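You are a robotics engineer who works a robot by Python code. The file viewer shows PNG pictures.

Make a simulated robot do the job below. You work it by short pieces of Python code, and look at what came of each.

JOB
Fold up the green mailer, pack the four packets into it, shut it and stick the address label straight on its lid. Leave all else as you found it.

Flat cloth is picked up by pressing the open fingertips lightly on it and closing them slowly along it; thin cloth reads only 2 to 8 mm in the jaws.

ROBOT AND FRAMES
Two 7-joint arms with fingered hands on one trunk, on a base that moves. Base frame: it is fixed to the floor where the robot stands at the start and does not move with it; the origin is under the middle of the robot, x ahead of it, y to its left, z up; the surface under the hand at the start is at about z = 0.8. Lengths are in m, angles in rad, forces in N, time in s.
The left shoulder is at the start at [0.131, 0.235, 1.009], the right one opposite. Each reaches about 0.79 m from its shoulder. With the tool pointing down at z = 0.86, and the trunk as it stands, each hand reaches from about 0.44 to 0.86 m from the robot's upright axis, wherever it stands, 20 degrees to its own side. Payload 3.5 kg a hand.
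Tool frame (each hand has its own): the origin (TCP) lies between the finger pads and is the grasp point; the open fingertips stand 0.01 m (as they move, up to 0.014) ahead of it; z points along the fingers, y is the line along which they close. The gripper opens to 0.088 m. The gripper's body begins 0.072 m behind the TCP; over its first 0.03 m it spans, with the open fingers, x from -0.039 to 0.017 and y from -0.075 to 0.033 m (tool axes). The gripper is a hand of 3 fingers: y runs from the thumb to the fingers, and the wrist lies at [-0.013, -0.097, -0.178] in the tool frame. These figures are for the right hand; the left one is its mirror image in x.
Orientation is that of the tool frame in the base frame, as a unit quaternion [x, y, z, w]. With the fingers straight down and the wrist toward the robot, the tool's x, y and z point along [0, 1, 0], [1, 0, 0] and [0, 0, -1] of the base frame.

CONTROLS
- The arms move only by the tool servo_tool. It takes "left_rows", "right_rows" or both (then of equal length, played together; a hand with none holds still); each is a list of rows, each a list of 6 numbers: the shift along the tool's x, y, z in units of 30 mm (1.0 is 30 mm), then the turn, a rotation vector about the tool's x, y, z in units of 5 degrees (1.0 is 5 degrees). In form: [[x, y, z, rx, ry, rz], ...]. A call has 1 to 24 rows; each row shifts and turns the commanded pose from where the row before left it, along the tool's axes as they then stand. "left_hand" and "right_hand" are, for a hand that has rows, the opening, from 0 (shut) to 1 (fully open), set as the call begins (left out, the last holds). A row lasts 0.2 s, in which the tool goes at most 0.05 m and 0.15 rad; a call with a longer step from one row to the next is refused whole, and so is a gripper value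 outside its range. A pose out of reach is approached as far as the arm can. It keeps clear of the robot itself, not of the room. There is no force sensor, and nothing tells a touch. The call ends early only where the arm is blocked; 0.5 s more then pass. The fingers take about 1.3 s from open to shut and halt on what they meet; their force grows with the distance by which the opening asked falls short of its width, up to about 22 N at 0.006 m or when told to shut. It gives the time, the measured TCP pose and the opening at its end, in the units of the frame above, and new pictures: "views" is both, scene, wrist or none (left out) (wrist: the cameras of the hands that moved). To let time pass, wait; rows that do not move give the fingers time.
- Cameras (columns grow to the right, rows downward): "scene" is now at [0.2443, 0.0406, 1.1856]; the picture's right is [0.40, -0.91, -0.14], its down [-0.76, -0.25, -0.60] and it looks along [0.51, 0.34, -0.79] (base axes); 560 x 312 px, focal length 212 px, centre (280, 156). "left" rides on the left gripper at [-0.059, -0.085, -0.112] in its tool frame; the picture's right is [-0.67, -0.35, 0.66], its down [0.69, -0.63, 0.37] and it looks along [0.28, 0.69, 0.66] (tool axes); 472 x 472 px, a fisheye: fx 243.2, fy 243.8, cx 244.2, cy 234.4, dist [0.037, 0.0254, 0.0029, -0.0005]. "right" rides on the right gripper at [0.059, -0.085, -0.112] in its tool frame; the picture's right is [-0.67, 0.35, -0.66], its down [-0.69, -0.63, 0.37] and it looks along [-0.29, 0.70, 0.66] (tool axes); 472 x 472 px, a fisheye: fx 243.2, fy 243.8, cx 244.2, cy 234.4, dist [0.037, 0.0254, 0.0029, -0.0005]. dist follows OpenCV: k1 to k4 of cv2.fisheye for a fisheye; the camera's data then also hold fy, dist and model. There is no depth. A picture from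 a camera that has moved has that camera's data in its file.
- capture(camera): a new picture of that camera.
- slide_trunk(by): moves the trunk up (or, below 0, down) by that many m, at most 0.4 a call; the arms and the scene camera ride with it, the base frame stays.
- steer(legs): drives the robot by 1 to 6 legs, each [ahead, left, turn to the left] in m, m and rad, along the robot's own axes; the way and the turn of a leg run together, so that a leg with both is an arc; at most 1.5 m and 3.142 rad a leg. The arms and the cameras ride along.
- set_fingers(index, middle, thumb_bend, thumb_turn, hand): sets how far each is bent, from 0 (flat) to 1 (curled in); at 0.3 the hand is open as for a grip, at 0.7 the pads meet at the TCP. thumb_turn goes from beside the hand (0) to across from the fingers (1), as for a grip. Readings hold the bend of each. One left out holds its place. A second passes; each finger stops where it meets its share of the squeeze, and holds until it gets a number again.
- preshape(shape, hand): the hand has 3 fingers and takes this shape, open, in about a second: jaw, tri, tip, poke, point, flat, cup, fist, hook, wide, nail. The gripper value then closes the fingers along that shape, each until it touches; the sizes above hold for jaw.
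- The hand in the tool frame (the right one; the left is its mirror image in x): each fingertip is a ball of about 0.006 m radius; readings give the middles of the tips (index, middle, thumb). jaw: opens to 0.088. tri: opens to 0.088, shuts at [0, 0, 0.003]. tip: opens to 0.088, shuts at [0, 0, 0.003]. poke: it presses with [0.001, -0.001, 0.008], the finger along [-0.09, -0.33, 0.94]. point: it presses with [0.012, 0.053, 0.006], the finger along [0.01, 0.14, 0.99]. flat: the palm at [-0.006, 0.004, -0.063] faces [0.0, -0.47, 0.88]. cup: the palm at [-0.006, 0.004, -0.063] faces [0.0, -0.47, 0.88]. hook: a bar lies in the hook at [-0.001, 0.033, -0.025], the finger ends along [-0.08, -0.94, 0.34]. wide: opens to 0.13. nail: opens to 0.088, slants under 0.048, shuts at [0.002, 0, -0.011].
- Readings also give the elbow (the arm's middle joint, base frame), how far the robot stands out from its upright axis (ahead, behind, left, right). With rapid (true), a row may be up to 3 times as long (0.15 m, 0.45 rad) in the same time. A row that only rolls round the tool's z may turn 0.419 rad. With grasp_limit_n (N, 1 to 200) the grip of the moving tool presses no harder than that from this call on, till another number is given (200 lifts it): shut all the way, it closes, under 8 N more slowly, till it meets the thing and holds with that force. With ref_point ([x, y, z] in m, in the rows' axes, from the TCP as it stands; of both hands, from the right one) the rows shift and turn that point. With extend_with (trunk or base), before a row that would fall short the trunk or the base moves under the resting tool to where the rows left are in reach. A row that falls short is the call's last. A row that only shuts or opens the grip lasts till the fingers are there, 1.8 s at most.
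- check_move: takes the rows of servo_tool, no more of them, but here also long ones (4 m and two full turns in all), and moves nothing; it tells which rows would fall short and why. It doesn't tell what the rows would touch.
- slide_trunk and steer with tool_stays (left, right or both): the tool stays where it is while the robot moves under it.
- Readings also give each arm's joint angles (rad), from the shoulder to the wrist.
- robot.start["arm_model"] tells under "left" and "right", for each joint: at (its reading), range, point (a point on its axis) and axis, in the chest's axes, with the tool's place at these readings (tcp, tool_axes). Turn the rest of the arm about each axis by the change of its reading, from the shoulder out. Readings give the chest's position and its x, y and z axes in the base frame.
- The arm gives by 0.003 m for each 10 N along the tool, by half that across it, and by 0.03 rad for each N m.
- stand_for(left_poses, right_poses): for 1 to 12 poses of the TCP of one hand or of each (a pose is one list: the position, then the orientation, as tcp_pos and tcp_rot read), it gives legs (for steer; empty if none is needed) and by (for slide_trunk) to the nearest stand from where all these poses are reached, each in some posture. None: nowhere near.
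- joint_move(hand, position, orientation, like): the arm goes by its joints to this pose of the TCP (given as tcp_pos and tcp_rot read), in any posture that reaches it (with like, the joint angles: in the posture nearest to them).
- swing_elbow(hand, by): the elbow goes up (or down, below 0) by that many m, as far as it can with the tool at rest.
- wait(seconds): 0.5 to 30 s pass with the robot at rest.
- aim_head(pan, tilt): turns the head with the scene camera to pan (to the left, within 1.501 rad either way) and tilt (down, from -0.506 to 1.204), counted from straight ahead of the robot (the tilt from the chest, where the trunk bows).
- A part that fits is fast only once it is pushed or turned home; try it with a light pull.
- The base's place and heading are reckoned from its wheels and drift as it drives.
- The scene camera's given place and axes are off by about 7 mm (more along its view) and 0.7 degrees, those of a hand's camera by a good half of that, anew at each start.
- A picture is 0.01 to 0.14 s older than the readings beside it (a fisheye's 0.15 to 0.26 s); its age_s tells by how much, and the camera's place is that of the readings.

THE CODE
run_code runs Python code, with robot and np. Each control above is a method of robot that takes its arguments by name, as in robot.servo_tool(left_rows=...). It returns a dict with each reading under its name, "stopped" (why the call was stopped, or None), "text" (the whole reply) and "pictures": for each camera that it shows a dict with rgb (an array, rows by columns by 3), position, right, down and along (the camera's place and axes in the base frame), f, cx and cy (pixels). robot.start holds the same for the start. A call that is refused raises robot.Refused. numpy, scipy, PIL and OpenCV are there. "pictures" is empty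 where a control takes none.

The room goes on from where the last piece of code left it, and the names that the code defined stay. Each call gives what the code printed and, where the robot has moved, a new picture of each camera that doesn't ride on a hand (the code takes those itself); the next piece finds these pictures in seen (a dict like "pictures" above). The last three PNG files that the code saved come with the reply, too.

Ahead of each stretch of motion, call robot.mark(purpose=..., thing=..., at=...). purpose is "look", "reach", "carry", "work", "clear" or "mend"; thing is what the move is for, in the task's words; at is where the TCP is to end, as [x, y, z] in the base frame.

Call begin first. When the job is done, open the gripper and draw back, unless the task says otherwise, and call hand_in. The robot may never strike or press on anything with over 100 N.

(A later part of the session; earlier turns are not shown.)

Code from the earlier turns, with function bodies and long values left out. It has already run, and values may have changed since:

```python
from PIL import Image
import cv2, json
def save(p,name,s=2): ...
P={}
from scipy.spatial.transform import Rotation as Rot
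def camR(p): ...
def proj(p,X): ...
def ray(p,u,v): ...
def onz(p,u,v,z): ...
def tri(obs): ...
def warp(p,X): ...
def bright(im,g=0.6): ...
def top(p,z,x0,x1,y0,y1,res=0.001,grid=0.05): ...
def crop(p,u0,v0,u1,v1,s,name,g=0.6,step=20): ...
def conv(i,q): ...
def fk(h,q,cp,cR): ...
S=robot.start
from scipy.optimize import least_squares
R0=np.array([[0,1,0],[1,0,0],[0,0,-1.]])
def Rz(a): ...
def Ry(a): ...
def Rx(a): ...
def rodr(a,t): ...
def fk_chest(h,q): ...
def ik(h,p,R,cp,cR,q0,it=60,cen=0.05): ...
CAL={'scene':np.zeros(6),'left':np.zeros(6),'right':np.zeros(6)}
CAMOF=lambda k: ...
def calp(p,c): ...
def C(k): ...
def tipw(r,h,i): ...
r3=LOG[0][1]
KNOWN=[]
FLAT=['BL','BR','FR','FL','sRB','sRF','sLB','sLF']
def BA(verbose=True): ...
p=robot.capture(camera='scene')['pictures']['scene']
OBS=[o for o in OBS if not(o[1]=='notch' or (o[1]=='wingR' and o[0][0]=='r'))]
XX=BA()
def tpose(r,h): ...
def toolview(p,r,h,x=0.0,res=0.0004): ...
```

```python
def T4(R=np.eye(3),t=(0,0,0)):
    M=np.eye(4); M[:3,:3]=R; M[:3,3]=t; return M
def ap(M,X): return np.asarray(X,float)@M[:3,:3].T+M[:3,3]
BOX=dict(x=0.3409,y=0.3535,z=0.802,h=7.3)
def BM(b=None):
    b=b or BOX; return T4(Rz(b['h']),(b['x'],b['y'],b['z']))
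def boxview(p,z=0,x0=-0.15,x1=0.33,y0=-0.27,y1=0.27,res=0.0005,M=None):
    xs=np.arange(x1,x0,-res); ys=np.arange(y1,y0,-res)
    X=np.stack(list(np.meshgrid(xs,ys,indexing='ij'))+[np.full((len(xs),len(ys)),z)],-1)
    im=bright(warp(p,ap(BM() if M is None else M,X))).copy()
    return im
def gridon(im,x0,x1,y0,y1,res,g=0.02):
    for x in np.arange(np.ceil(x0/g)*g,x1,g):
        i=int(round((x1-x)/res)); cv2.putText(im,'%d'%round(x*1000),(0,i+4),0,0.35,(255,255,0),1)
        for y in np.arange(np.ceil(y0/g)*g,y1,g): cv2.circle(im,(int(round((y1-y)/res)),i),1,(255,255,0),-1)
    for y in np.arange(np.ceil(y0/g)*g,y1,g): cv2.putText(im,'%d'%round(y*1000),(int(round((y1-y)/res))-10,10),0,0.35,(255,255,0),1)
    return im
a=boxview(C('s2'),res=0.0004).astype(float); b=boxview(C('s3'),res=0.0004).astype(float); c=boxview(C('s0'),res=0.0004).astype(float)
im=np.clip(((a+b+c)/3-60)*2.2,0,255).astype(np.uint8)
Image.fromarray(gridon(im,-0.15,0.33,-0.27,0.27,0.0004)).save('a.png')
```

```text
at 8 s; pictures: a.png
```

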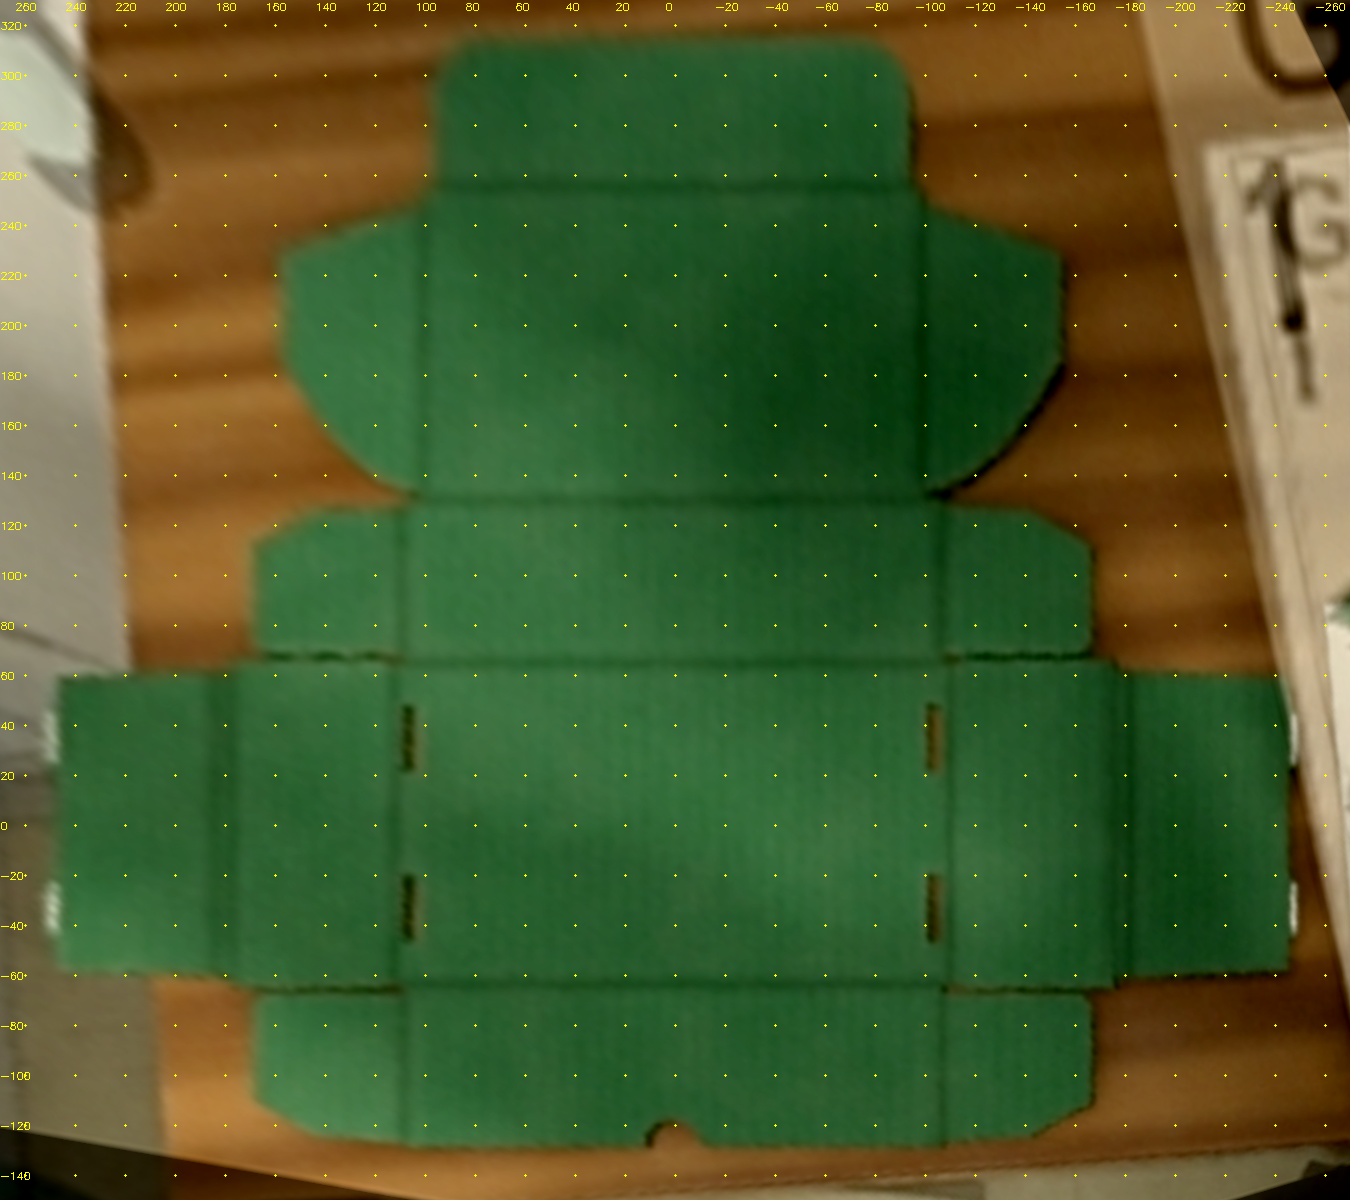

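```python
HD,HW,EW,HF,HB,LD,LW,HO,SP,HI=0.0645,0.111,0.108,0.064,0.065,0.125,0.100,0.065,0.008,0.062
ANG0=dict(F=0,B=0,lid=0,flap=0,eFL=0,eFR=0,eBL=0,eBR=0,wL=0,wR=0,oL=0,oR=0,sL=0,sR=0,iL=0,iR=0)
def hinge(par,o,dirdeg,a): # child frame: x outward from the crease, y along it, z inner face normal
    return par@T4(Rz(dirdeg),o)@T4(Ry(-a))
def panels(A,M=None):
    M=np.eye(4) if M is None else M; F={}; G={}
    rect=lambda l,w:[(0,-w),(l,-w),(l,w),(0,w)]
    F['base']=M; G['base']=[(-HD,-HW),(HD,-HW),(HD,HW),(-HD,HW)]
    F['F']=hinge(M,(-HD,0,0),180,A['F']); G['F']=rect(HF,EW)
    F['B']=hinge(M,(HD,0,0),0,A['B']); G['B']=rect(HB,EW)
    F['lid']=hinge(F['B'],(HB,0,0),0,A['lid']); G['lid']=rect(LD,LW)
    F['flap']=hinge(F['lid'],(LD,0,0),0,A['flap']); G['flap']=[(0,-.096),(.04,-.096),(.054,-.09),(.06,-.076),(.06,.076),(.054,.09),(.04,.096),(0,.096)]
    ear=[(0,.003),(.06,.003),(.06,.045),(.033,.061),(0,.063)]
    wing=[(0,.003),(.018,.01),(.035,.022),(.048,.04),(.057,.062),(.057,.098),(0,.117)]
    for n,par,s in [('eFL','F',-1),('eFR','F',1),('eBL','B',1),('eBR','B',-1)]:
        F[n]=hinge(F[par],(0,s*EW,0),90*s,A[n]); G[n]=[(a,-s*b) for a,b in ear]
    for n,s in [('L',1),('R',-1)]:
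        F['w'+n]=hinge(F['lid'],(0,s*LW,0),90*s,A['w'+n]); G['w'+n]=[(a,-s*b) for a,b in wing]
        F['o'+n]=hinge(M,(0,s*HW,0),90*s,A['o'+n]); G['o'+n]=rect(HO,HD)
        F['s'+n]=hinge(F['o'+n],(HO,0,0),0,A['s'+n]); G['s'+n]=rect(SP,.061)
        F['i'+n]=hinge(F['s'+n],(SP,0,0),0,A['i'+n]); G['i'+n]=[(0,-.061),(HI,-.059),(HI,.059),(0,.061)]
    return F,G
def polys(A,M=None):
    F,G=panels(A,M); return {n:ap(F[n],[(a,b,0) for a,b in G[n]]) for n in F}
def overlay(p,A,M=None,roi=None,s=3,name=None,extra=None,g=0.6,only=None):
    roi=roi or (0,0,p['rgb'].shape[1],p['rgb'].shape[0])
    o=crop(p,*roi,s,None,g=g,step=20 if s>2.5 else 40)
    if A is not None:
      for n,Q in polys(A,BM() if M is None else M).items():
        if only and n not in only: continue
        L=np.concatenate([np.linspace(Q[i],Q[(i+1)%len(Q)],8) for i in range(len(Q))])
        uv=(proj(p,L)-roi[:2])*s
        cv2.polylines(o,[(np.clip(uv,-1e4,1e4)*16).astype(np.int32)],True,(255,60,255),1,cv2.LINE_AA,4)
    for X in (extra if extra is not None else []):
        uv=(proj(p,X)-roi[:2])*s; cv2.drawMarker(o,(int(uv[0]),int(uv[1])),(255,0,0),cv2.MARKER_CROSS,9,1)
    if name: Image.fromarray(o).save(name)
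    return o
def ori(yaw,pitch=0,roll=0): # yaw: where the fingers' side points; pitch>0 tips the tool forward; roll about that heading
    return Rz(yaw)@Rx(roll)@Ry(-pitch)@R0
cp3=np.array(r3['chest position']); cR3=np.array(r3['chest axes']).T
ft=np.array([0,0.089,-0.017])
tests=[('left','drag',(0.12,-0.085,0.006),ori(-75),np.zeros(3)),('left','hold',(0.01,0.03,0.006),ori(-75),np.zeros(3)),
('right','F0',(-0.11,-0.02,-0.012),ori(50,15),ft),('right','F1',(-0.05,-0.02,0.045),ori(50,0),ft),
('left','lid0',(0.2,0.115,-0.012),ori(-75,28),ft),('left','lid1',(0.03,0.07,0.13),ori(-105,10),ft),
('left','side0',(0,0.17,-0.012),ori(-90,20),ft),('left','side1',(0,0.10,0.05),ori(-90,-10),np.zeros(3)),
('right','rs0',(-0.05,-0.17,-0.012),ori(40,25),ft),('right','rs1',(0,-0.1,0.05),ori(90,-10),np.zeros(3))]
for D in [0.44,0.48,0.52,0.56]:
    s=''
    for h,n,pt,R,off in tests:
        p=np.array(pt)+[D,0,0.802]-R@off
        q,e,m,pp=ik(h,p,R,cp3,cR3,r3[h+'_joint angles'])
        s+=' %s:%s'%(n,'%.2f'%m if e<0.003 else 'X%.3f'%e)
    print(D,s)
```

```text
0.44  drag:X0.022 hold:0.95 F0:0.52 F1:0.37 lid0:X0.111 lid1:0.66 side0:0.74 side1:0.94 rs0:0.50 rs1:0.94
0.48  drag:X0.065 hold:0.86 F0:0.60 F1:0.49 lid0:X0.148 lid1:0.75 side0:X0.004 side1:0.99 rs0:0.39 rs1:1.04
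0.52  drag:X0.121 hold:0.73 F0:0.70 F1:0.63 lid0:X0.189 lid1:X0.012 side0:X0.037 side1:0.87 rs0:0.97 rs1:0.91
0.56  drag:X0.169 hold:0.55 F0:0.82 F1:0.79 lid0:X0.224 lid1:X0.055 side0:X0.077 side1:0.72 rs0:1.10 rs1:0.75
at 8 s; pictures: none, as the robot has not moved
```

```python
def chest(tr): 
    a=tr/0.2; return np.array([0.0702+a*(-0.0788),0,1.0082+a*0.2169]),Ry(19.1+a*(-15.3))
tests=[('left','drag',(0.09,-0.06,0.006),ori(-45),np.zeros(3)),('left','hold',(0.01,0.05,0.006),ori(-60),np.zeros(3)),
('right','F0',(-0.11,-0.02,-0.012),ori(50,15),ft),('right','F1',(-0.05,-0.02,0.045),ori(50,0),ft),
('right','hold',(0.0,-0.09,0.006),ori(60,0),np.zeros(3)),
('left','lid0',(0.18,0.115,-0.012),ori(-70,15),ft),('left','lid1',(0.03,0.07,0.13),ori(-100,10),ft),
('left','side0',(0,0.17,-0.012),ori(-80,15),ft),('left','side1',(0,0.10,0.05),ori(-90,-10),np.zeros(3)),
('right','rs0',(-0.05,-0.17,-0.012),ori(40,20),ft),('right','rs1',(0,-0.1,0.05),ori(90,-10),np.zeros(3))]
def evalst(D,Y,hd,tr,tests):
    cp_,cR_=chest(tr); s=''; worst=9
    for h,n,pt,R,off in tests:
        p=Rz(hd)@(np.array(pt)-R@off)+[D,Y,0.802]
        q,e,m,pp=ik(h,p,Rz(hd)@R,cp_,cR_,r3[h+'_joint angles'],it=35)
        s+=' %s:%s'%(n,'%.2f'%m if e<0.003 else 'X%.3f'%e); worst=min(worst,m if e<0.003 else -e)
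    return worst,s
res_=[]
for tr in [0.05,0.12,0.2]:
  for D in [0.38,0.43,0.48]:
    for hd in [0,15,30]:
      for Y in [-0.06,0,0.06]:
        w,s=evalst(D,Y,hd,tr,tests); res_.append((w,tr,D,hd,Y,s))
res_.sort(reverse=True)
for x in res_[:14]: print(x[1:])
```

```text
(0.2, 0.48, 30, 0, ' drag:0.61 hold:0.86 F0:0.65 F1:0.87 hold:0.82 lid0:0.99 lid1:0.71 side0:0.70 side1:0.76 rs0:0.77 rs1:0.69')
(0.2, 0.43, 30, 0.06, ' drag:0.87 hold:0.61 F0:0.79 F1:0.69 hold:0.86 lid0:1.08 lid1:0.56 side0:0.67 side1:0.52 rs0:0.86 rs1:0.75')
(0.2, 0.43, 15, 0.06, ' drag:0.85 hold:0.71 F0:0.63 F1:0.51 hold:1.02 lid0:0.82 lid1:0.69 side0:0.82 side1:0.68 rs0:0.88 rs1:0.92')
(0.2, 0.43, 30, 0, ' drag:0.71 hold:0.68 F0:0.74 F1:0.67 hold:0.94 lid0:1.05 lid1:0.51 side0:0.59 side1:0.56 rs0:0.85 rs1:0.81')
(0.2, 0.43, 30, -0.06, ' drag:0.53 hold:0.79 F0:0.72 F1:0.68 hold:0.86 lid0:1.00 lid1:0.50 side0:0.55 side1:0.64 rs0:0.84 rs1:0.75')
(0.2, 0.48, 15, 0, ' drag:0.57 hold:0.96 F0:0.75 F1:0.64 hold:1.03 lid0:0.50 lid1:0.79 side0:0.70 side1:0.93 rs0:1.12 rs1:0.88')
(0.2, 0.48, 30, 0.06, ' drag:0.78 hold:0.79 F0:0.68 F1:0.90 hold:0.68 lid0:0.85 lid1:0.76 side0:0.78 side1:0.72 rs0:0.80 rs1:0.48')
(0.2, 0.43, 15, 0, ' drag:0.69 hold:0.76 F0:0.61 F1:0.47 hold:1.01 lid0:0.91 lid1:0.82 side0:0.85 side1:0.71 rs0:0.95 rs1:0.91')
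(0.2, 0.43, 15, -0.06, ' drag:0.50 hold:0.86 F0:0.65 F1:0.47 hold:1.00 lid0:0.66 lid1:0.81 side0:0.80 side1:0.78 rs0:1.07 rs1:0.84')
(0.12, 0.48, 30, 0.06, ' drag:0.98 hold:0.46 F0:0.57 F1:0.57 hold:0.95 lid0:0.86 lid1:0.50 side0:0.41 side1:0.43 rs0:0.67 rs1:0.72')
(0.2, 0.48, 30, -0.06, ' drag:0.38 hold:0.84 F0:0.66 F1:0.89 hold:0.86 lid0:1.21 lid1:0.70 side0:0.66 side1:0.84 rs0:0.49 rs1:0.78')
(0.2, 0.38, 15, 0.06, ' drag:0.92 hold:0.54 F0:0.52 F1:0.36 hold:0.85 lid0:0.73 lid1:0.67 side0:0.84 side1:0.49 rs0:0.74 rs1:0.94')
(0.12, 0.48, 15, 0.06, ' drag:0.94 hold:0.56 F0:0.36 F1:0.37 hold:0.93 lid0:0.87 lid1:0.58 side0:0.69 side1:0.60 rs0:0.61 rs1:0.82')
(0.2, 0.38, 30, 0.06, ' drag:0.94 hold:0.45 F0:0.67 F1:0.52 hold:0.99 lid0:0.97 lid1:0.39 side0:0.39 side1:0.35 rs0:0.99 rs1:0.88')
at 8 s; pictures: none, as the robot has not moved
```

```python
for uv in [(131,224),(141,224),(160,213),(0,311),(260,81),(70,272)]: print(uv,onz(C('s2'),*uv,0.0).round(2))
Image.fromarray(top(C('s2'),0.0,-1.5,1.0,-0.3,2.2,res=0.004,grid=0.25)).save('a.png')
```

```text
(131, 224) [-0.95  1.17  0.  ]
(141, 224) [-0.87  1.11  0.  ]
(160, 213) [-0.71  1.1   0.  ]
(0, 311) [-2.05  1.14  0.  ]
(260, 81) [0.49 1.82 0.  ]
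(70, 272) [-1.46  1.09  0.  ]
at 8 s; pictures: a.png
```

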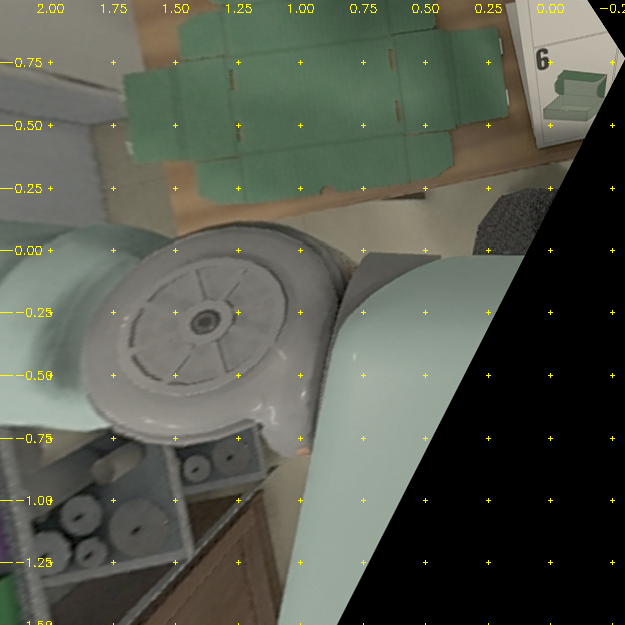

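```python
def leg_to(r,x,y,hd):
    x0,y0,h0=r['robot x, y, heading']; d=Rz(-np.degrees(h0))[:2,:2]@[x-x0,y-y0]; w=hd-h0
    if abs(w)<1e-4: return [float(d[0]),float(d[1]),0.0]
    V=np.array([[np.sin(w),-(1-np.cos(w))],[1-np.cos(w),np.sin(w)]])/w; v=np.linalg.solve(V,d)
    return [float(v[0]),float(v[1]),float(w)]
lg=leg_to(r3,-0.213,0.497,np.radians(-10.7)); print(lg)
robot.mark(purpose='reach',thing='green mailer',at=[0.217,0.683,1.256])
r=robot.steer(legs=[lg]); print(r['text'])
r=robot.aim_head(pan=0.1,tilt=0.95)
RD={}
def snap(tag,cams=('scene','left','right')):
    for c in cams:
        q=robot.capture(camera=c); P[c[0]+tag]=q['pictures'][c]; RD[c[0]+tag]=cur
cur=r
snap('4')
overlay(C('s4'),ANG0,s=3,name='a.png')
Image.fromarray(np.hstack([overlay(C('l4'),ANG0,s=2),overlay(C('r4'),ANG0,s=2)])).save('b.png')
```

```text
[-0.25832394609263015, 0.4775626204464522, -0.18975022996339325]
t: 11.7
left_tcp_pos: [0.223, 0.6991, 1.257]
left_tcp_rot: [0.768, 0.64, 0.001, -0.001]
left_gripper_width: 0.0877
left_shape: jaw
left_bend: [0.3, 0.3, 0.3, 0.97]
left_fingertips: [[-0.0054, 0.0486, 0.0025], [0.0089, 0.0498, 0.0029], [0.0009, -0.0499, 0.0017]]
left_joint angles: [1.517, 1.625, -0.735, 2.231, 2.229, -1.894, 1.637]
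left_elbow: [0.0278, 0.9836, 1.3352]
right_tcp_pos: [0.2225, 0.3086, 1.2953]
right_tcp_rot: [0.768, 0.64, 0.001, 0.0]
right_gripper_width: 0.0874
right_shape: jaw
right_bend: [0.3, 0.3, 0.3, 0.97]
right_fingertips: [[0.0056, 0.0492, 0.0022], [-0.0088, 0.0504, 0.0033], [0.0003, -0.05, 0.0013]]
right_joint angles: [2.173, 1.152, -1.414, 1.883, 2.162, -1.758, 1.765]
right_elbow: [-0.0391, 0.0854, 1.4252]
trunk travel left (down, up): [-0.301, 0.154]
robot x, y, heading: [-0.2065, 0.5137, -0.177]
stands out: [0.521, 0.249, 0.568, 0.457]
chest position: [-0.2128, 0.5118, 1.2252]
chest axes: [[0.9819, -0.1769, -0.0676], [0.1774, 0.9841, 0.0009], [0.0663, -0.0129, 0.9977]]
head pan, tilt: [-0.051, 0.801]
at 13 s; pictures: scene, a.png, b.png
```

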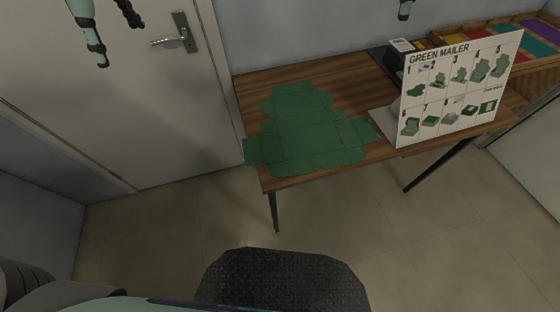

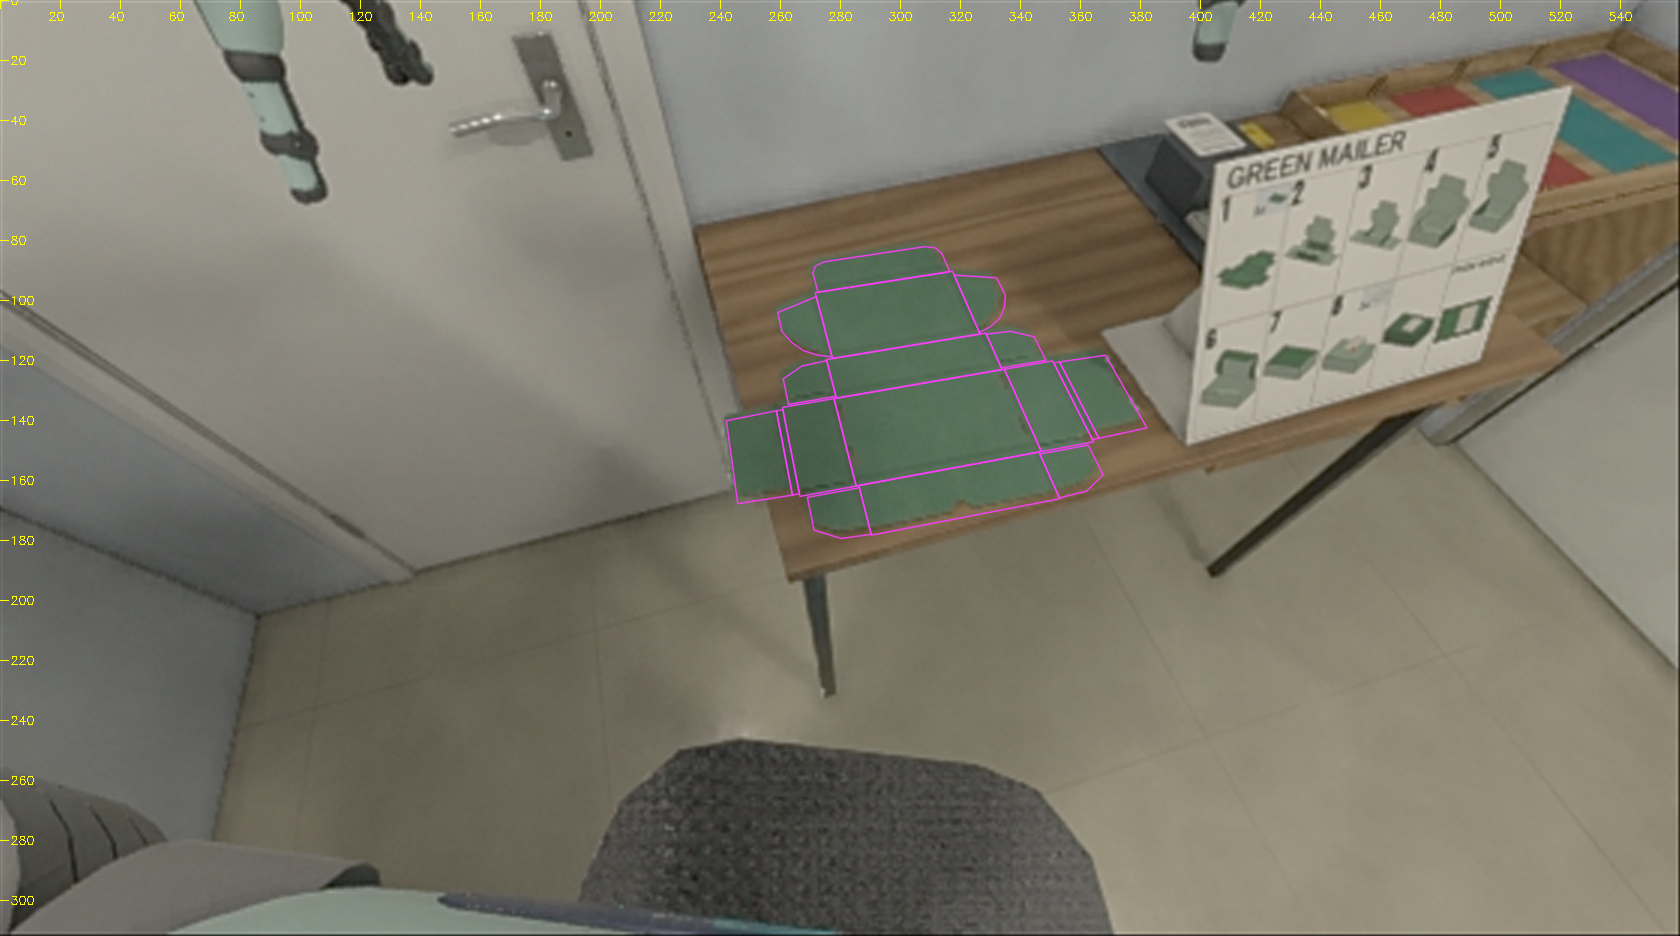

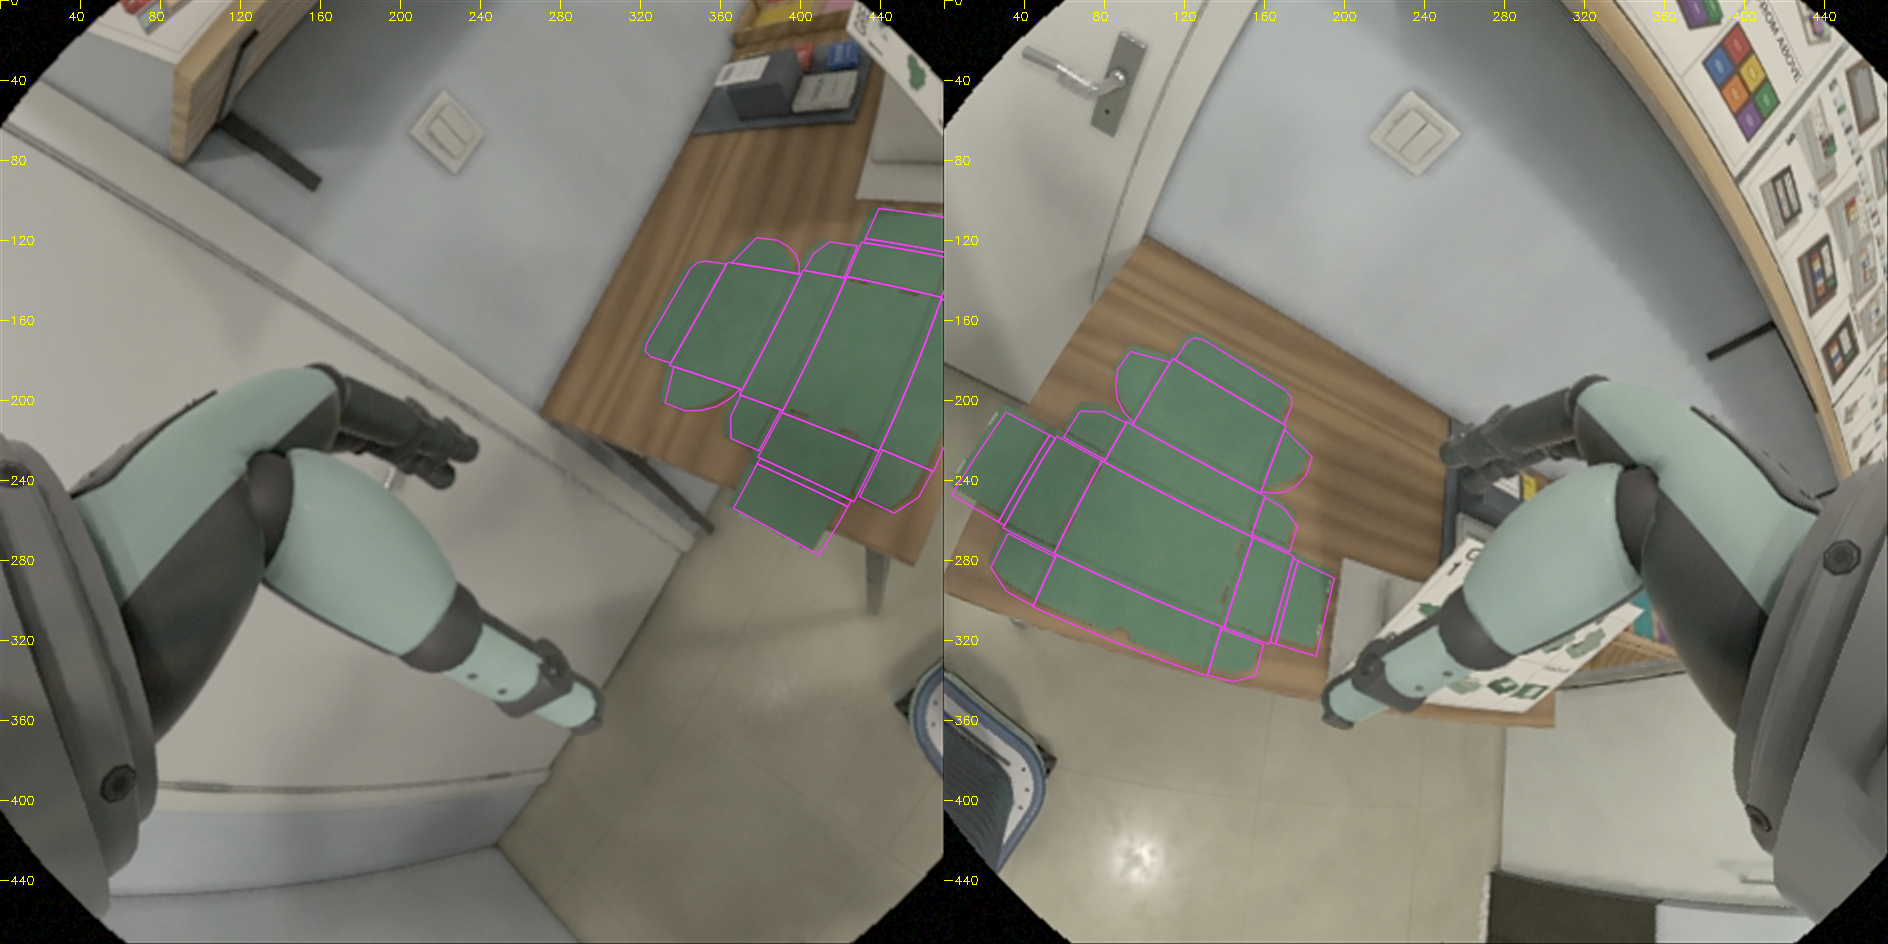

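```python
from scipy.spatial.transform import Slerp
from scipy.optimize import minimize
from scipy.interpolate import PchipInterpolator
cur=r
CMD={h:tpose(cur,h) for h in ['left','right']}
def resync(h): CMD[h]=tpose(cur,h)
def plan(h,wps,v=0.035,w=0.11,n=None,start=None,ease=True,off=None):
    """wps: list of (p,R) of the tool point off; smooth path through them -> TCP poses per row"""
    off=np.zeros(3) if off is None else np.asarray(off,float)
    p0,Rs0=start or CMD[h]
    Ps=[p0+Rs0@off]+[np.asarray(a,float) for a,b in wps]; Rs=[Rs0]
    for a,b in wps: Rs.append(Rs[-1] if b is None else b)
    seg=[max(np.linalg.norm(Ps[i+1]-Ps[i])/v,np.linalg.norm((Ps[i+1]-Rs[i+1]@off)-(Ps[i]-Rs[i]@off))/max(v,0.03),Rot.from_matrix(Rs[i].T@Rs[i+1]).magnitude()/w,1e-3) for i in range(len(wps))]
    s=np.r_[0,np.cumsum(seg)]
    f=PchipInterpolator(s,np.array(Ps)); sl=Slerp(s,Rot.from_matrix(np.array(Rs)))
    N=n or max(1,int(np.ceil(s[-1]+(1.5 if ease else 0))))
    while True:
        if ease and N>3:
            vel=np.ones(N); vel[0]=vel[-1]=0.5
            if N>7: vel[0]=vel[-1]=0.4; vel[1]=vel[-2]=0.8
        else: vel=np.ones(N)
        t=np.clip(np.cumsum(vel)/vel.sum()*s[-1],0,s[-1]); out=[]
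        for x in t:
            R=sl([x]).as_matrix()[0]; out.append((f(x)-R@off,R))
        q=[(p0,Rs0)]+out
        if all(np.linalg.norm(q[i+1][0]-q[i][0])<0.049 and Rot.from_matrix(q[i][1].T@q[i+1][1]).magnitude()<0.147 for i in range(N)): return out
        N+=1
def torows(start,poses):
    p,R=start; rows=[]
    for p2,R2 in poses:
        rows.append([float(x) for x in np.r_[R.T@(p2-p)/0.03,np.degrees(Rot.from_matrix(R.T@R2).as_rotvec())/5]]); p,R=p2,R2
    return rows
def status(hs=('left','right')):
    for h in hs:
        p,R=tpose(cur,h); Mi=np.linalg.inv(BM())
        print(h,'tcp(box)',(ap(Mi,p)*1000).round(1),'err mm',((Mi[:3,:3]@(p-CMD[h][0]))*1000).round(1),'deg',np.degrees(Mi[:3,:3]@Rot.from_matrix(R@CMD[h][1].T).as_rotvec()).round(1),'w',cur[h+'_gripper_width'],'bend',cur[h+'_bend'],'\n   tips(box)',[(ap(Mi,tipw(cur,h,i))*1000).round(1).tolist() for i in range(3)])
FING=[]
def note_(r):
    global cur; cur=r
    for h in ['left','right']: FING.append((h,r[h+'_shape'],r[h+'_bend'],r[h+'_fingertips']))
    if r.get('stopped'): print('STOPPED:',r['stopped'])
    return r
def run(left=None,right=None,lh=None,rh=None,quiet=False,**kw):
    Ls={'left':left,'right':right}; n=max(len(x) for x in Ls.values() if x)
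    for h in Ls:
        if Ls[h]: Ls[h]=list(Ls[h])+[Ls[h][-1]]*(n-len(Ls[h]))
    for i in range(0,n,24):
        a=dict(kw)
        for h,g in [('left',lh),('right',rh)]:
            if Ls[h]:
                a[h+'_rows']=torows(CMD[h],Ls[h][i:i+24])
                if g is not None and i==0: a[h+'_hand']=g
        r=note_(robot.servo_tool(**a))
        for h in Ls:
            if Ls[h]: CMD[h]=Ls[h][i:i+24][-1]
        if r.get('stopped'): print(r['text']); break
    if not quiet: status([h for h in Ls if Ls[h]])
    return r
def check(left=None,right=None):
    a={}
    for h,L in [('left',left),('right',right)]:
        if L:
            if len(L)>24: L=[L[int(i)] for i in np.linspace(0,len(L)-1,24)]
            print(h,robot.check_move(**{h+'_rows':torows(CMD[h],L)})['text'][:500])
def B(x,y,z,M=None): return ap(BM() if M is None else M,(x,y,z))
def O(yaw,pitch=0,roll=0): return Rz(BOX['h'])@ori(yaw,pitch,roll)
def green(p):
    a=p['rgb'].astype(np.float32); s=a.sum(2)+12
    return np.clip(((a[...,1]-a[...,0])/s-0.02)/0.11,0,1)
def sil(p,A,M,ss=2):
    Hh,W=p['rgb'].shape[:2]; m=np.zeros((Hh*ss,W*ss),np.uint8)
    for n,Q in polys(A,M).items():
        L=np.concatenate([np.linspace(Q[i],Q[(i+1)%len(Q)],6,endpoint=False) for i in range(len(Q))])
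        uv=(proj(p,L)+0.5)*ss-0.5
        cv2.fillPoly(m,[(np.clip(uv,-5000,5000)*16).astype(np.int32)],255,cv2.LINE_8,4)
    return cv2.resize(m,(W,Hh),interpolation=cv2.INTER_AREA).astype(np.float32)/255
def handcaps(h,p,R,tips):
    sx=1 if h=='right' else -1; m=np.array([sx,1,1.]); tips=np.array(tips)*m
    c=[((-0.013,-0.097,-0.178),(-0.011,-0.06,-0.128),0.037,'wrist'),((0.059,-0.085,-0.112),(0.02,-0.09,-0.14),0.018,'cam')]
    for i,x in enumerate([0.010,-0.012]):
        k=np.array([x,0.027,-0.063]); c.append(((x,-0.045,-0.098),k,0.011,'palm'))
        d=tips[i]-k; L=np.linalg.norm(d); hgt=np.sqrt(max(0.0385**2-(L/2)**2,0)); nrm=np.array([0,d[2],-d[1]])/L
        mid=k+d/2+nrm*hgt; c+=[(k,mid,0.008,'f%d'%i),(mid,tips[i],0.0062,'tip%d'%i)]
    tb=np.array([0.006,-0.022,-0.072]); d=tips[2]-tb; L=np.linalg.norm(d); hgt=np.sqrt(max(0.0395**2-(L/2)**2,0)); mid=tb+d/2-np.array([0,d[2],-d[1]])/L*hgt
    c+=[(tb,tb+(mid-tb)*0.7,0.015,'tbase'),(tb,mid,0.009,'tbase'),(mid,tips[2],0.0068,'tip2')]
    return [(p+R@(np.array(a)*m),p+R@(np.array(b)*m),r_,n) for a,b,r_,n in c]
def armcaps(h,q):
    _,_,pp,_=fk(h,q,np.array(cur['chest position']),np.array(cur['chest axes']).T)
    return [(pp[2],pp[3],0.06,'upper'),(pp[3],pp[4],0.055,'elbow'),(pp[4],pp[5],0.048,'fore'),(pp[5],pp[6],0.045,'wr')]
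def ignore(k,grow=1.25):
    p=C(k); r_=RD[k]; m=np.zeros(p['rgb'].shape[:2],np.uint8)
    for h in ['left','right']:
        cs=handcaps(h,*tpose(r_,h),r_[h+'_fingertips'])
        _,_,pp,_=fk(h,r_[h+'_joint angles'],np.array(r_['chest position']),np.array(r_['chest axes']).T)
        cs+=[(pp[3],pp[4],0.055,'elbow'),(pp[4],pp[5],0.048,'fore'),(pp[5],pp[6],0.045,'wr')]
        for a,b,rr,n in cs:
            if CAMOF(k)==h and n in('cam','elbow','fore','wr'): continue
            for X in np.linspace(a,b,12):
                d=X-p['position']; L=np.linalg.norm(d)
                if d@p['along']<0.25*L: continue
                uv=proj(p,X); cv2.circle(m,(int(uv[0]),int(uv[1])),int(p['f']*(rr*grow+0.002)/(L if 'fy' in p else d@p['along']))+1,1,-1)
    return m
def fit(keys,A,free,box=None,verbose=True):
    box=dict(box or BOX); A=dict(A); ps=[C(k) for k in keys]; gs=[green(p) for p in ps]; ws=[(1-ignore(k))*(p['rgb'].sum(2)>25) for k,p in zip(keys,ps)]
    sc=np.array([0.001 if f in'xyz' and f else 1.0 for f in free]); get=lambda f:box[f] if f in box else A[f]
    def put(x):
        for f,v in zip(free,x): (box if f in box else A)[f]=float(v)
    x=np.array([get(f) for f in free],float)
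    for blur,st in [(4,3.0),(2,1.5),(1,0.7)]:
        G_=[cv2.GaussianBlur(g*w,(0,0),blur) for g,w in zip(gs,ws)]
        def res(x):
            put(x); M=BM(box); return np.concatenate([(cv2.GaussianBlur(sil(p,A,M)*w,(0,0),blur)-g)[::2,::2].ravel() for p,g,w in zip(ps,G_,ws)])
        for it in range(4):
            r0=res(x); J=np.array([(res(x+np.eye(len(x))[i]*sc[i]*st)-res(x-np.eye(len(x))[i]*sc[i]*st))/(2*st) for i in range(len(x))]).T
            wt=1/np.sqrt(1+(r0/0.3)**2); Hs=(J*wt[:,None]).T@J
            dx=-np.linalg.solve(Hs+0.003*np.eye(len(x)),(J*wt[:,None]).T@r0); x=x+np.clip(dx,-12,12)*sc
    put(x)
    if verbose: print({f:round(get(f),4 if f in'xyz' else 1) for f in free},'sens',np.sqrt(np.diag(Hs)).round(2))
    return box,A
import time; t0=time.time()
BOX,_=fit(['s4','l4','r4'],ANG0,['x','y','h']); print(time.time()-t0)
for k in ['s4','l4','r4']: fit([k],ANG0,['x','y','h'])
fit(['s4','l4','r4'],ANG0,['x','y','h','z'])
g=[np.dstack([green(C(k)),sil(C(k),ANG0,BM()),ignore(k)*0.7]) for k in ['l4','r4']]
Image.fromarray((np.hstack(g)*255).astype(np.uint8)).save('a.png')
```

```text
{'x': 0.3507, 'y': 0.3578, 'h': 7.5} sens [2.74 2.26 6.91]
3.133699655532837
{'x': 0.3526, 'y': 0.3563, 'h': 7.8} sens [1.06 0.79 2.42]
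{'x': 0.3505, 'y': 0.3529, 'h': 7.2} sens [1.61 1.47 4.26]
{'x': 0.3496, 'y': 0.3605, 'h': 7.4} sens [2.02 1.58 4.72]
{'x': 0.3525, 'y': 0.3565, 'h': 7.5, 'z': 0.7961} sens [2.76 2.19 6.91 1.92]
at 13 s; pictures: a.png
```

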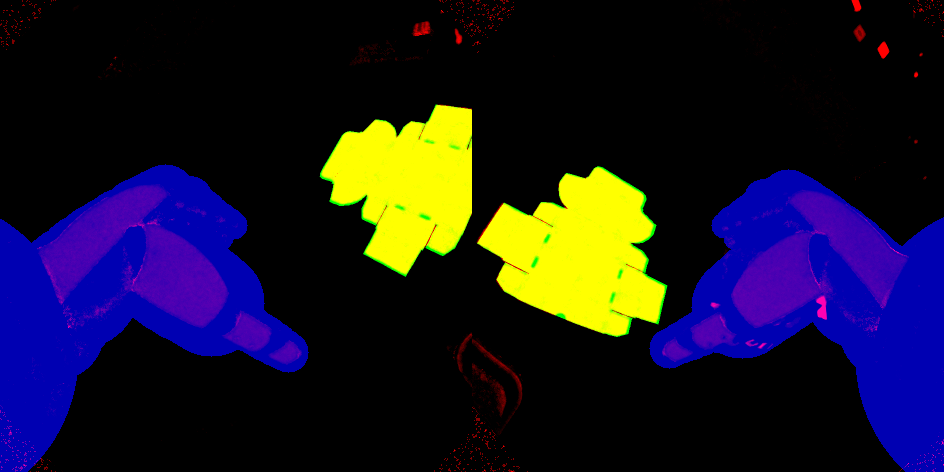

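```python
BOX.update(x=0.352,y=0.357,z=0.800,h=7.5)
TAB=T4(Rz(11.6),B(-0.161,0.201,-0.002))
def old2tab(X): return ap(np.linalg.inv(T4(Rz(11.4),ap(T4(Rz(7.3),(0.3409,0.3535,0.802)),(-0.161,0.201,-0.002)))),X)
SHEET=old2tab([XX['shBL'],XX['shBR'],XX['shTR'],XX['shTL']]); print(SHEET.round(3))
def dpoly(X,Q):
    n=np.cross(Q[1]-Q[0],Q[-1]-Q[0]); n/=np.linalg.norm(n); d=(X-Q[0])@n; Y=X-d[:,None]*n
    sg=np.array([np.cross(Q[(i+1)%len(Q)]-Q[i],Y-Q[i])@n for i in range(len(Q))]); ins=(sg>=0).all(0)|(sg<=0).all(0)
    e=np.full(len(X),9.)
    for i in range(len(Q)):
        a,b=Q[i],Q[(i+1)%len(Q)]; t=np.clip((X-a)@(b-a)/((b-a)@(b-a)),0,1); e=np.minimum(e,np.linalg.norm(X-a-t[:,None]*(b-a),axis=1))
    return np.where(ins,np.abs(d),e)
def clear(h,poses,A=None,tips=None,thr=0.004,M=None,arm=True,skip=()):
    q=np.array(cur[h+'_joint angles']); cp_=np.array(cur['chest position']); cR_=np.array(cur['chest axes']).T
    ob={'sheet':ap(TAB,SHEET),'table':ap(TAB,[(0,0,0),(0,-1,0),(0.58,-1,0),(0.58,0,0)])}; out={}; mm=9; me=0
    for i,(p,R) in enumerate(poses):
        o=dict(ob); Ai=A[i] if isinstance(A,list) else A
        if Ai: o.update(polys(Ai,BM() if M is None else M))
        cs=handcaps(h,p,R,cur[h+'_fingertips'] if tips is None else tips)
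        if arm:
            q,e,m,_=ik(h,p,R,cp_,cR_,q,it=14,cen=0.02); cs+=armcaps(h,q); mm=min(mm,m); me=max(me,e)
        X=np.concatenate([np.linspace(a,b,8) for a,b,_,_ in cs]); rr=np.repeat([c[2] for c in cs],8); nm=np.repeat([c[3] for c in cs],8)
        for n,Q in o.items():
            if n in skip: continue
            d=dpoly(X,Q)-rr
            for nn in set(nm[d<(0.05 if n=='sheet' else thr)]):
                v=d[nm==nn].min()
                if v<out.get((n,nn),(9,))[0]: out[(n,nn)]=(v,i)
    print(h,'n',len(poses),'joint margin %.2f ikerr %.4f'%(mm,me),{k[0]+'/'+k[1]:(round(v[0]*1000,1),v[1]) for k,v in out.items()})
robot.mark(purpose='reach',thing='green mailer',at=B(0.025,0.04,0.04).tolist())
note_(robot.preshape(shape='flat',hand='right')); print(cur['right_fingertips'],cur['right_bend'])
FT=np.mean(cur['right_fingertips'][:2],0)
L=plan('left',[(B(0.0,0.12,0.16),O(-45)),(B(0.025,0.04,0.04),O(-55))],v=0.045)
Rr=plan('right',[(B(-0.29,0.06,0.03),O(45,10))],off=FT,n=len(L))
clear('left',L,ANG0); clear('right',Rr,ANG0); check(L,Rr)
```

```text
[[ 0.022 -0.482  0.003]
 [ 0.029 -0.903  0.005]
 [ 0.18  -0.899  0.264]
 [ 0.173 -0.478  0.265]]
[[0.0095, 0.0791, -0.0184], [-0.01, 0.0849, -0.0111], [0.0409, 0.0434, -0.0366]] [0.01, 0.04, 0.33, 0.19]
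left n 14 joint margin 0.28 ikerr 0.0000 {}
right n 14 joint margin 0.02 ikerr 0.1127 {}
left every row is in reach
left fingertips at the last pose, as now bent (base frame): [[0.399, 0.36, 0.839], [0.41, 0.369, 0.838], [0.336, 0.436, 0.84]]
right right hand would fall short: row 6, 7, 8, 9, 10, 11, 12, 13, 14 (row 6: joint 4 at its end (1 is at the shoulder); short by 0.019 m and 0.035 rad; another posture of the arm reaches the last pose; with extend_with the robot looks for a place from which the rows are in reach)
right fingertips at the last pose, as now bent (base frame): [[0.046, 0.381, 0.833], [0.065, 0.374, 0.827], [-0.002, 0.369, 0.846]]
at 14 s; pictures: scene
```

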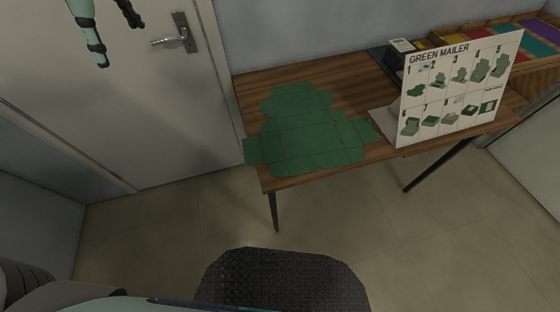

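```python
Rr=plan('right',[(B(-0.14,-0.0,0.17),O(25,5)),(B(-0.265,0.05,0.025),O(45,12))],off=FT,v=0.045)
L=plan('left',[(B(0.0,0.12,0.16),O(-45)),(B(0.025,0.04,0.04),O(-55))],n=len(Rr))
clear('left',L,ANG0); clear('right',Rr,ANG0)
t=robot.check_move(right_rows=torows(CMD['right'],Rr))['text']; print(t)
if 'every row' in t:
    run(L,Rr,lh=0.75)
    snap('5')
    for k in ['s5','l5','r5']: fit([k],ANG0,['x','y','h','z'])
    Image.fromarray(np.hstack([overlay(C('l5'),ANG0,s=2),overlay(C('r5'),ANG0,s=2)])).save('b.png')
```

```text
left n 14 joint margin 0.28 ikerr 0.0000 {}
right n 14 joint margin 0.16 ikerr 0.0000 {}
every row is in reach
right fingertips at the last pose, as now bent (base frame): [[0.072, 0.375, 0.828], [0.091, 0.368, 0.822], [0.024, 0.362, 0.839]]
left tcp(box) [21.8 40.2 40.4] err mm [-3.2  0.2  0.4] deg [-0.1  0.1  0.2] w 0.0672 bend [0.4, 0.4, 0.39, 0.99] 
   tips(box) [[40.3, 4.9, 36.6], [51.2, 13.2, 37.3], [-0.8, 71.6, 37.3]]
right tcp(box) [-319.    -4.6   -5.5] err mm [ 0.7 -0.2  1. ] deg [ 0.  -0.2  0.1] w 0.0 bend [0.0, 0.01, 0.32, 0.0] 
   tips(box) [[-274.0, 55.7, 31.8], [-253.6, 46.8, 28.5], [-316.6, 46.1, 43.0]]
{'x': 0.3613, 'y': 0.3556, 'h': 7.7, 'z': 0.7883} sens [1.09 0.76 2.15 0.93]
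{'x': 0.3486, 'y': 0.3574, 'h': 7.8, 'z': 0.8023} sens [ 6.76  3.01 12.89  4.85]
{'x': 0.3607, 'y': 0.3535, 'h': 6.1, 'z': 0.8017} sens [0.46 0.19 0.8  1.26]
at 18 s; pictures: scene, b.png
```

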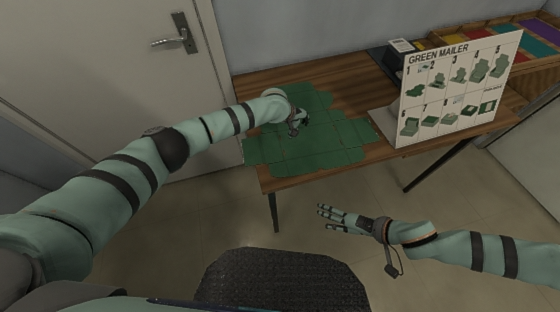

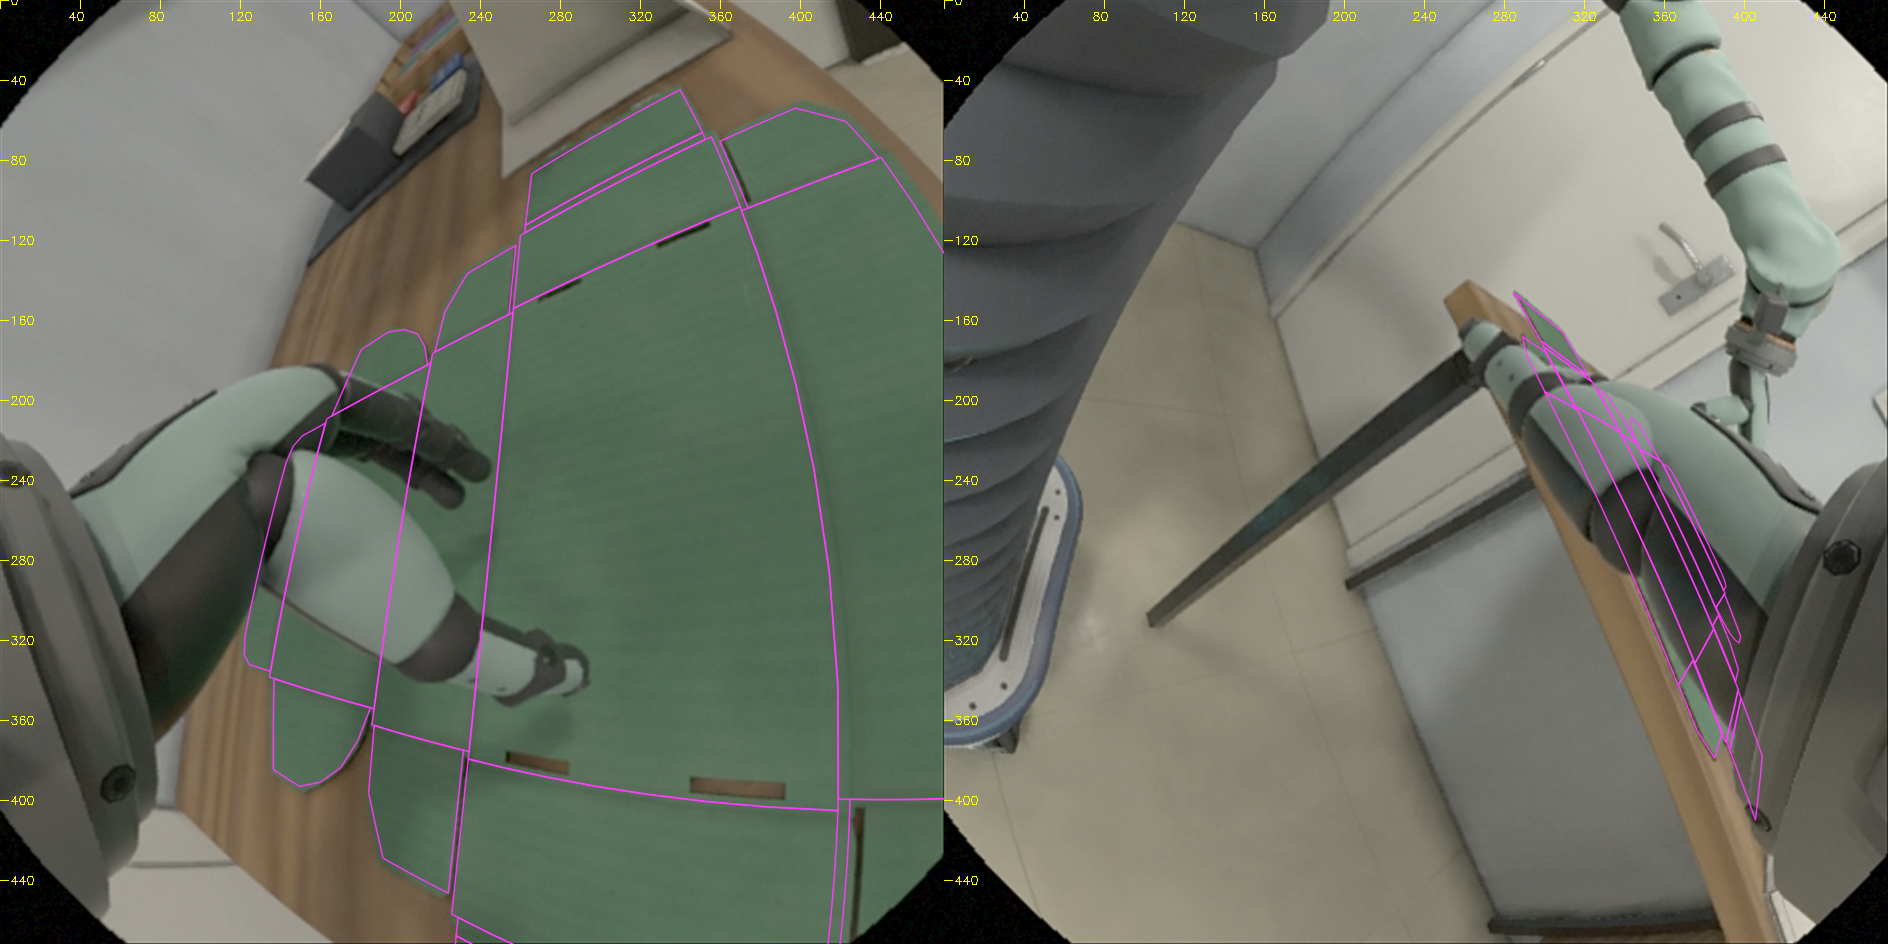

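```python
BOX.update(x=0.349,y=0.357,z=0.802,h=7.7)
resync('left'); resync('right'); print(cur['right_fingertips'])
robot.mark(purpose='reach',thing='green mailer',at=B(0.022,0.04,0.0065).tolist())
run(plan('left',[(B(0.022,0.04,0.0065),O(-55))],v=0.012));
```

```text
[[0.0106, 0.0807, -0.0208], [-0.0101, 0.0879, -0.0158], [0.034, 0.047, -0.0396]]
left tcp(box) [24.7 40.2  9.6] err mm [2.7 0.2 3.1] deg [-0.2 -0.3 -0.1] w 0.0669 bend [0.4, 0.4, 0.39, 0.98] 
   tips(box) [[43.0, 4.8, 5.9], [54.0, 13.0, 6.7], [1.1, 73.0, 6.3]]
at 19 s; pictures: scene
```

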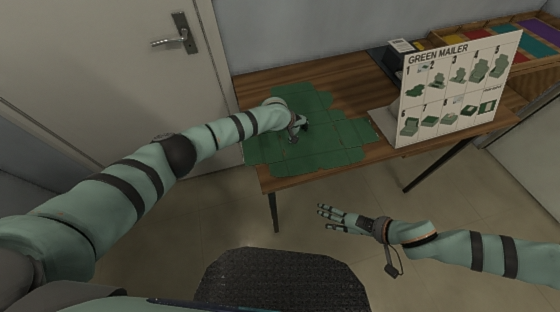

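```python
q=robot.capture(camera='left'); print(list(q.keys()))
CMD['left']=(CMD['left'][0]+BM()[:3,:3]@[0.003,-0.0002,-0.0004],CMD['left'][1])
tgt=B(0.025-0.10,0.04+0.115,0.007)
robot.mark(purpose='carry',thing='green mailer',at=tgt.tolist())
L=plan('left',[(tgt,CMD['left'][1])],v=0.018); clear('left',L,None,skip=['table'])
run(L)
nb=B(-0.10,0.115,0); BOX.update(x=nb[0],y=nb[1])
snap('6')
for k in ['s6','l6']: fit([k],ANG0,['x','y','h'])
overlay(C('s6'),ANG0,roi=(180,60,420,240),s=5,name='a.png')
Image.fromarray(np.hstack([overlay(C('l6'),ANG0,s=2),overlay(C('r6'),ANG0,s=2)])).save('b.png')
```

```text
['stopped', 'text', 'taken', 'pictures']
left n 10 joint margin 0.66 ikerr 0.0000 {}
left tcp(box) [-75.6 154.9  11.4] err mm [-0.6 -0.1  4.4] deg [ 0.2 -0.3 -0.1] w 0.0693 bend [0.4, 0.39, 0.38, 0.99] 
   tips(box) [[-57.3, 119.6, 7.5], [-45.5, 126.2, 8.1], [-98.3, 187.7, 8.7]]
{'x': 0.3283, 'y': 0.3987, 'h': -0.8} sens [0.87 0.56 2.  ]
{'x': 0.2569, 'y': 0.4168, 'h': 16.1} sens [ 7.91  4.05 13.69]
at 22 s; pictures: scene, a.png, b.png
```

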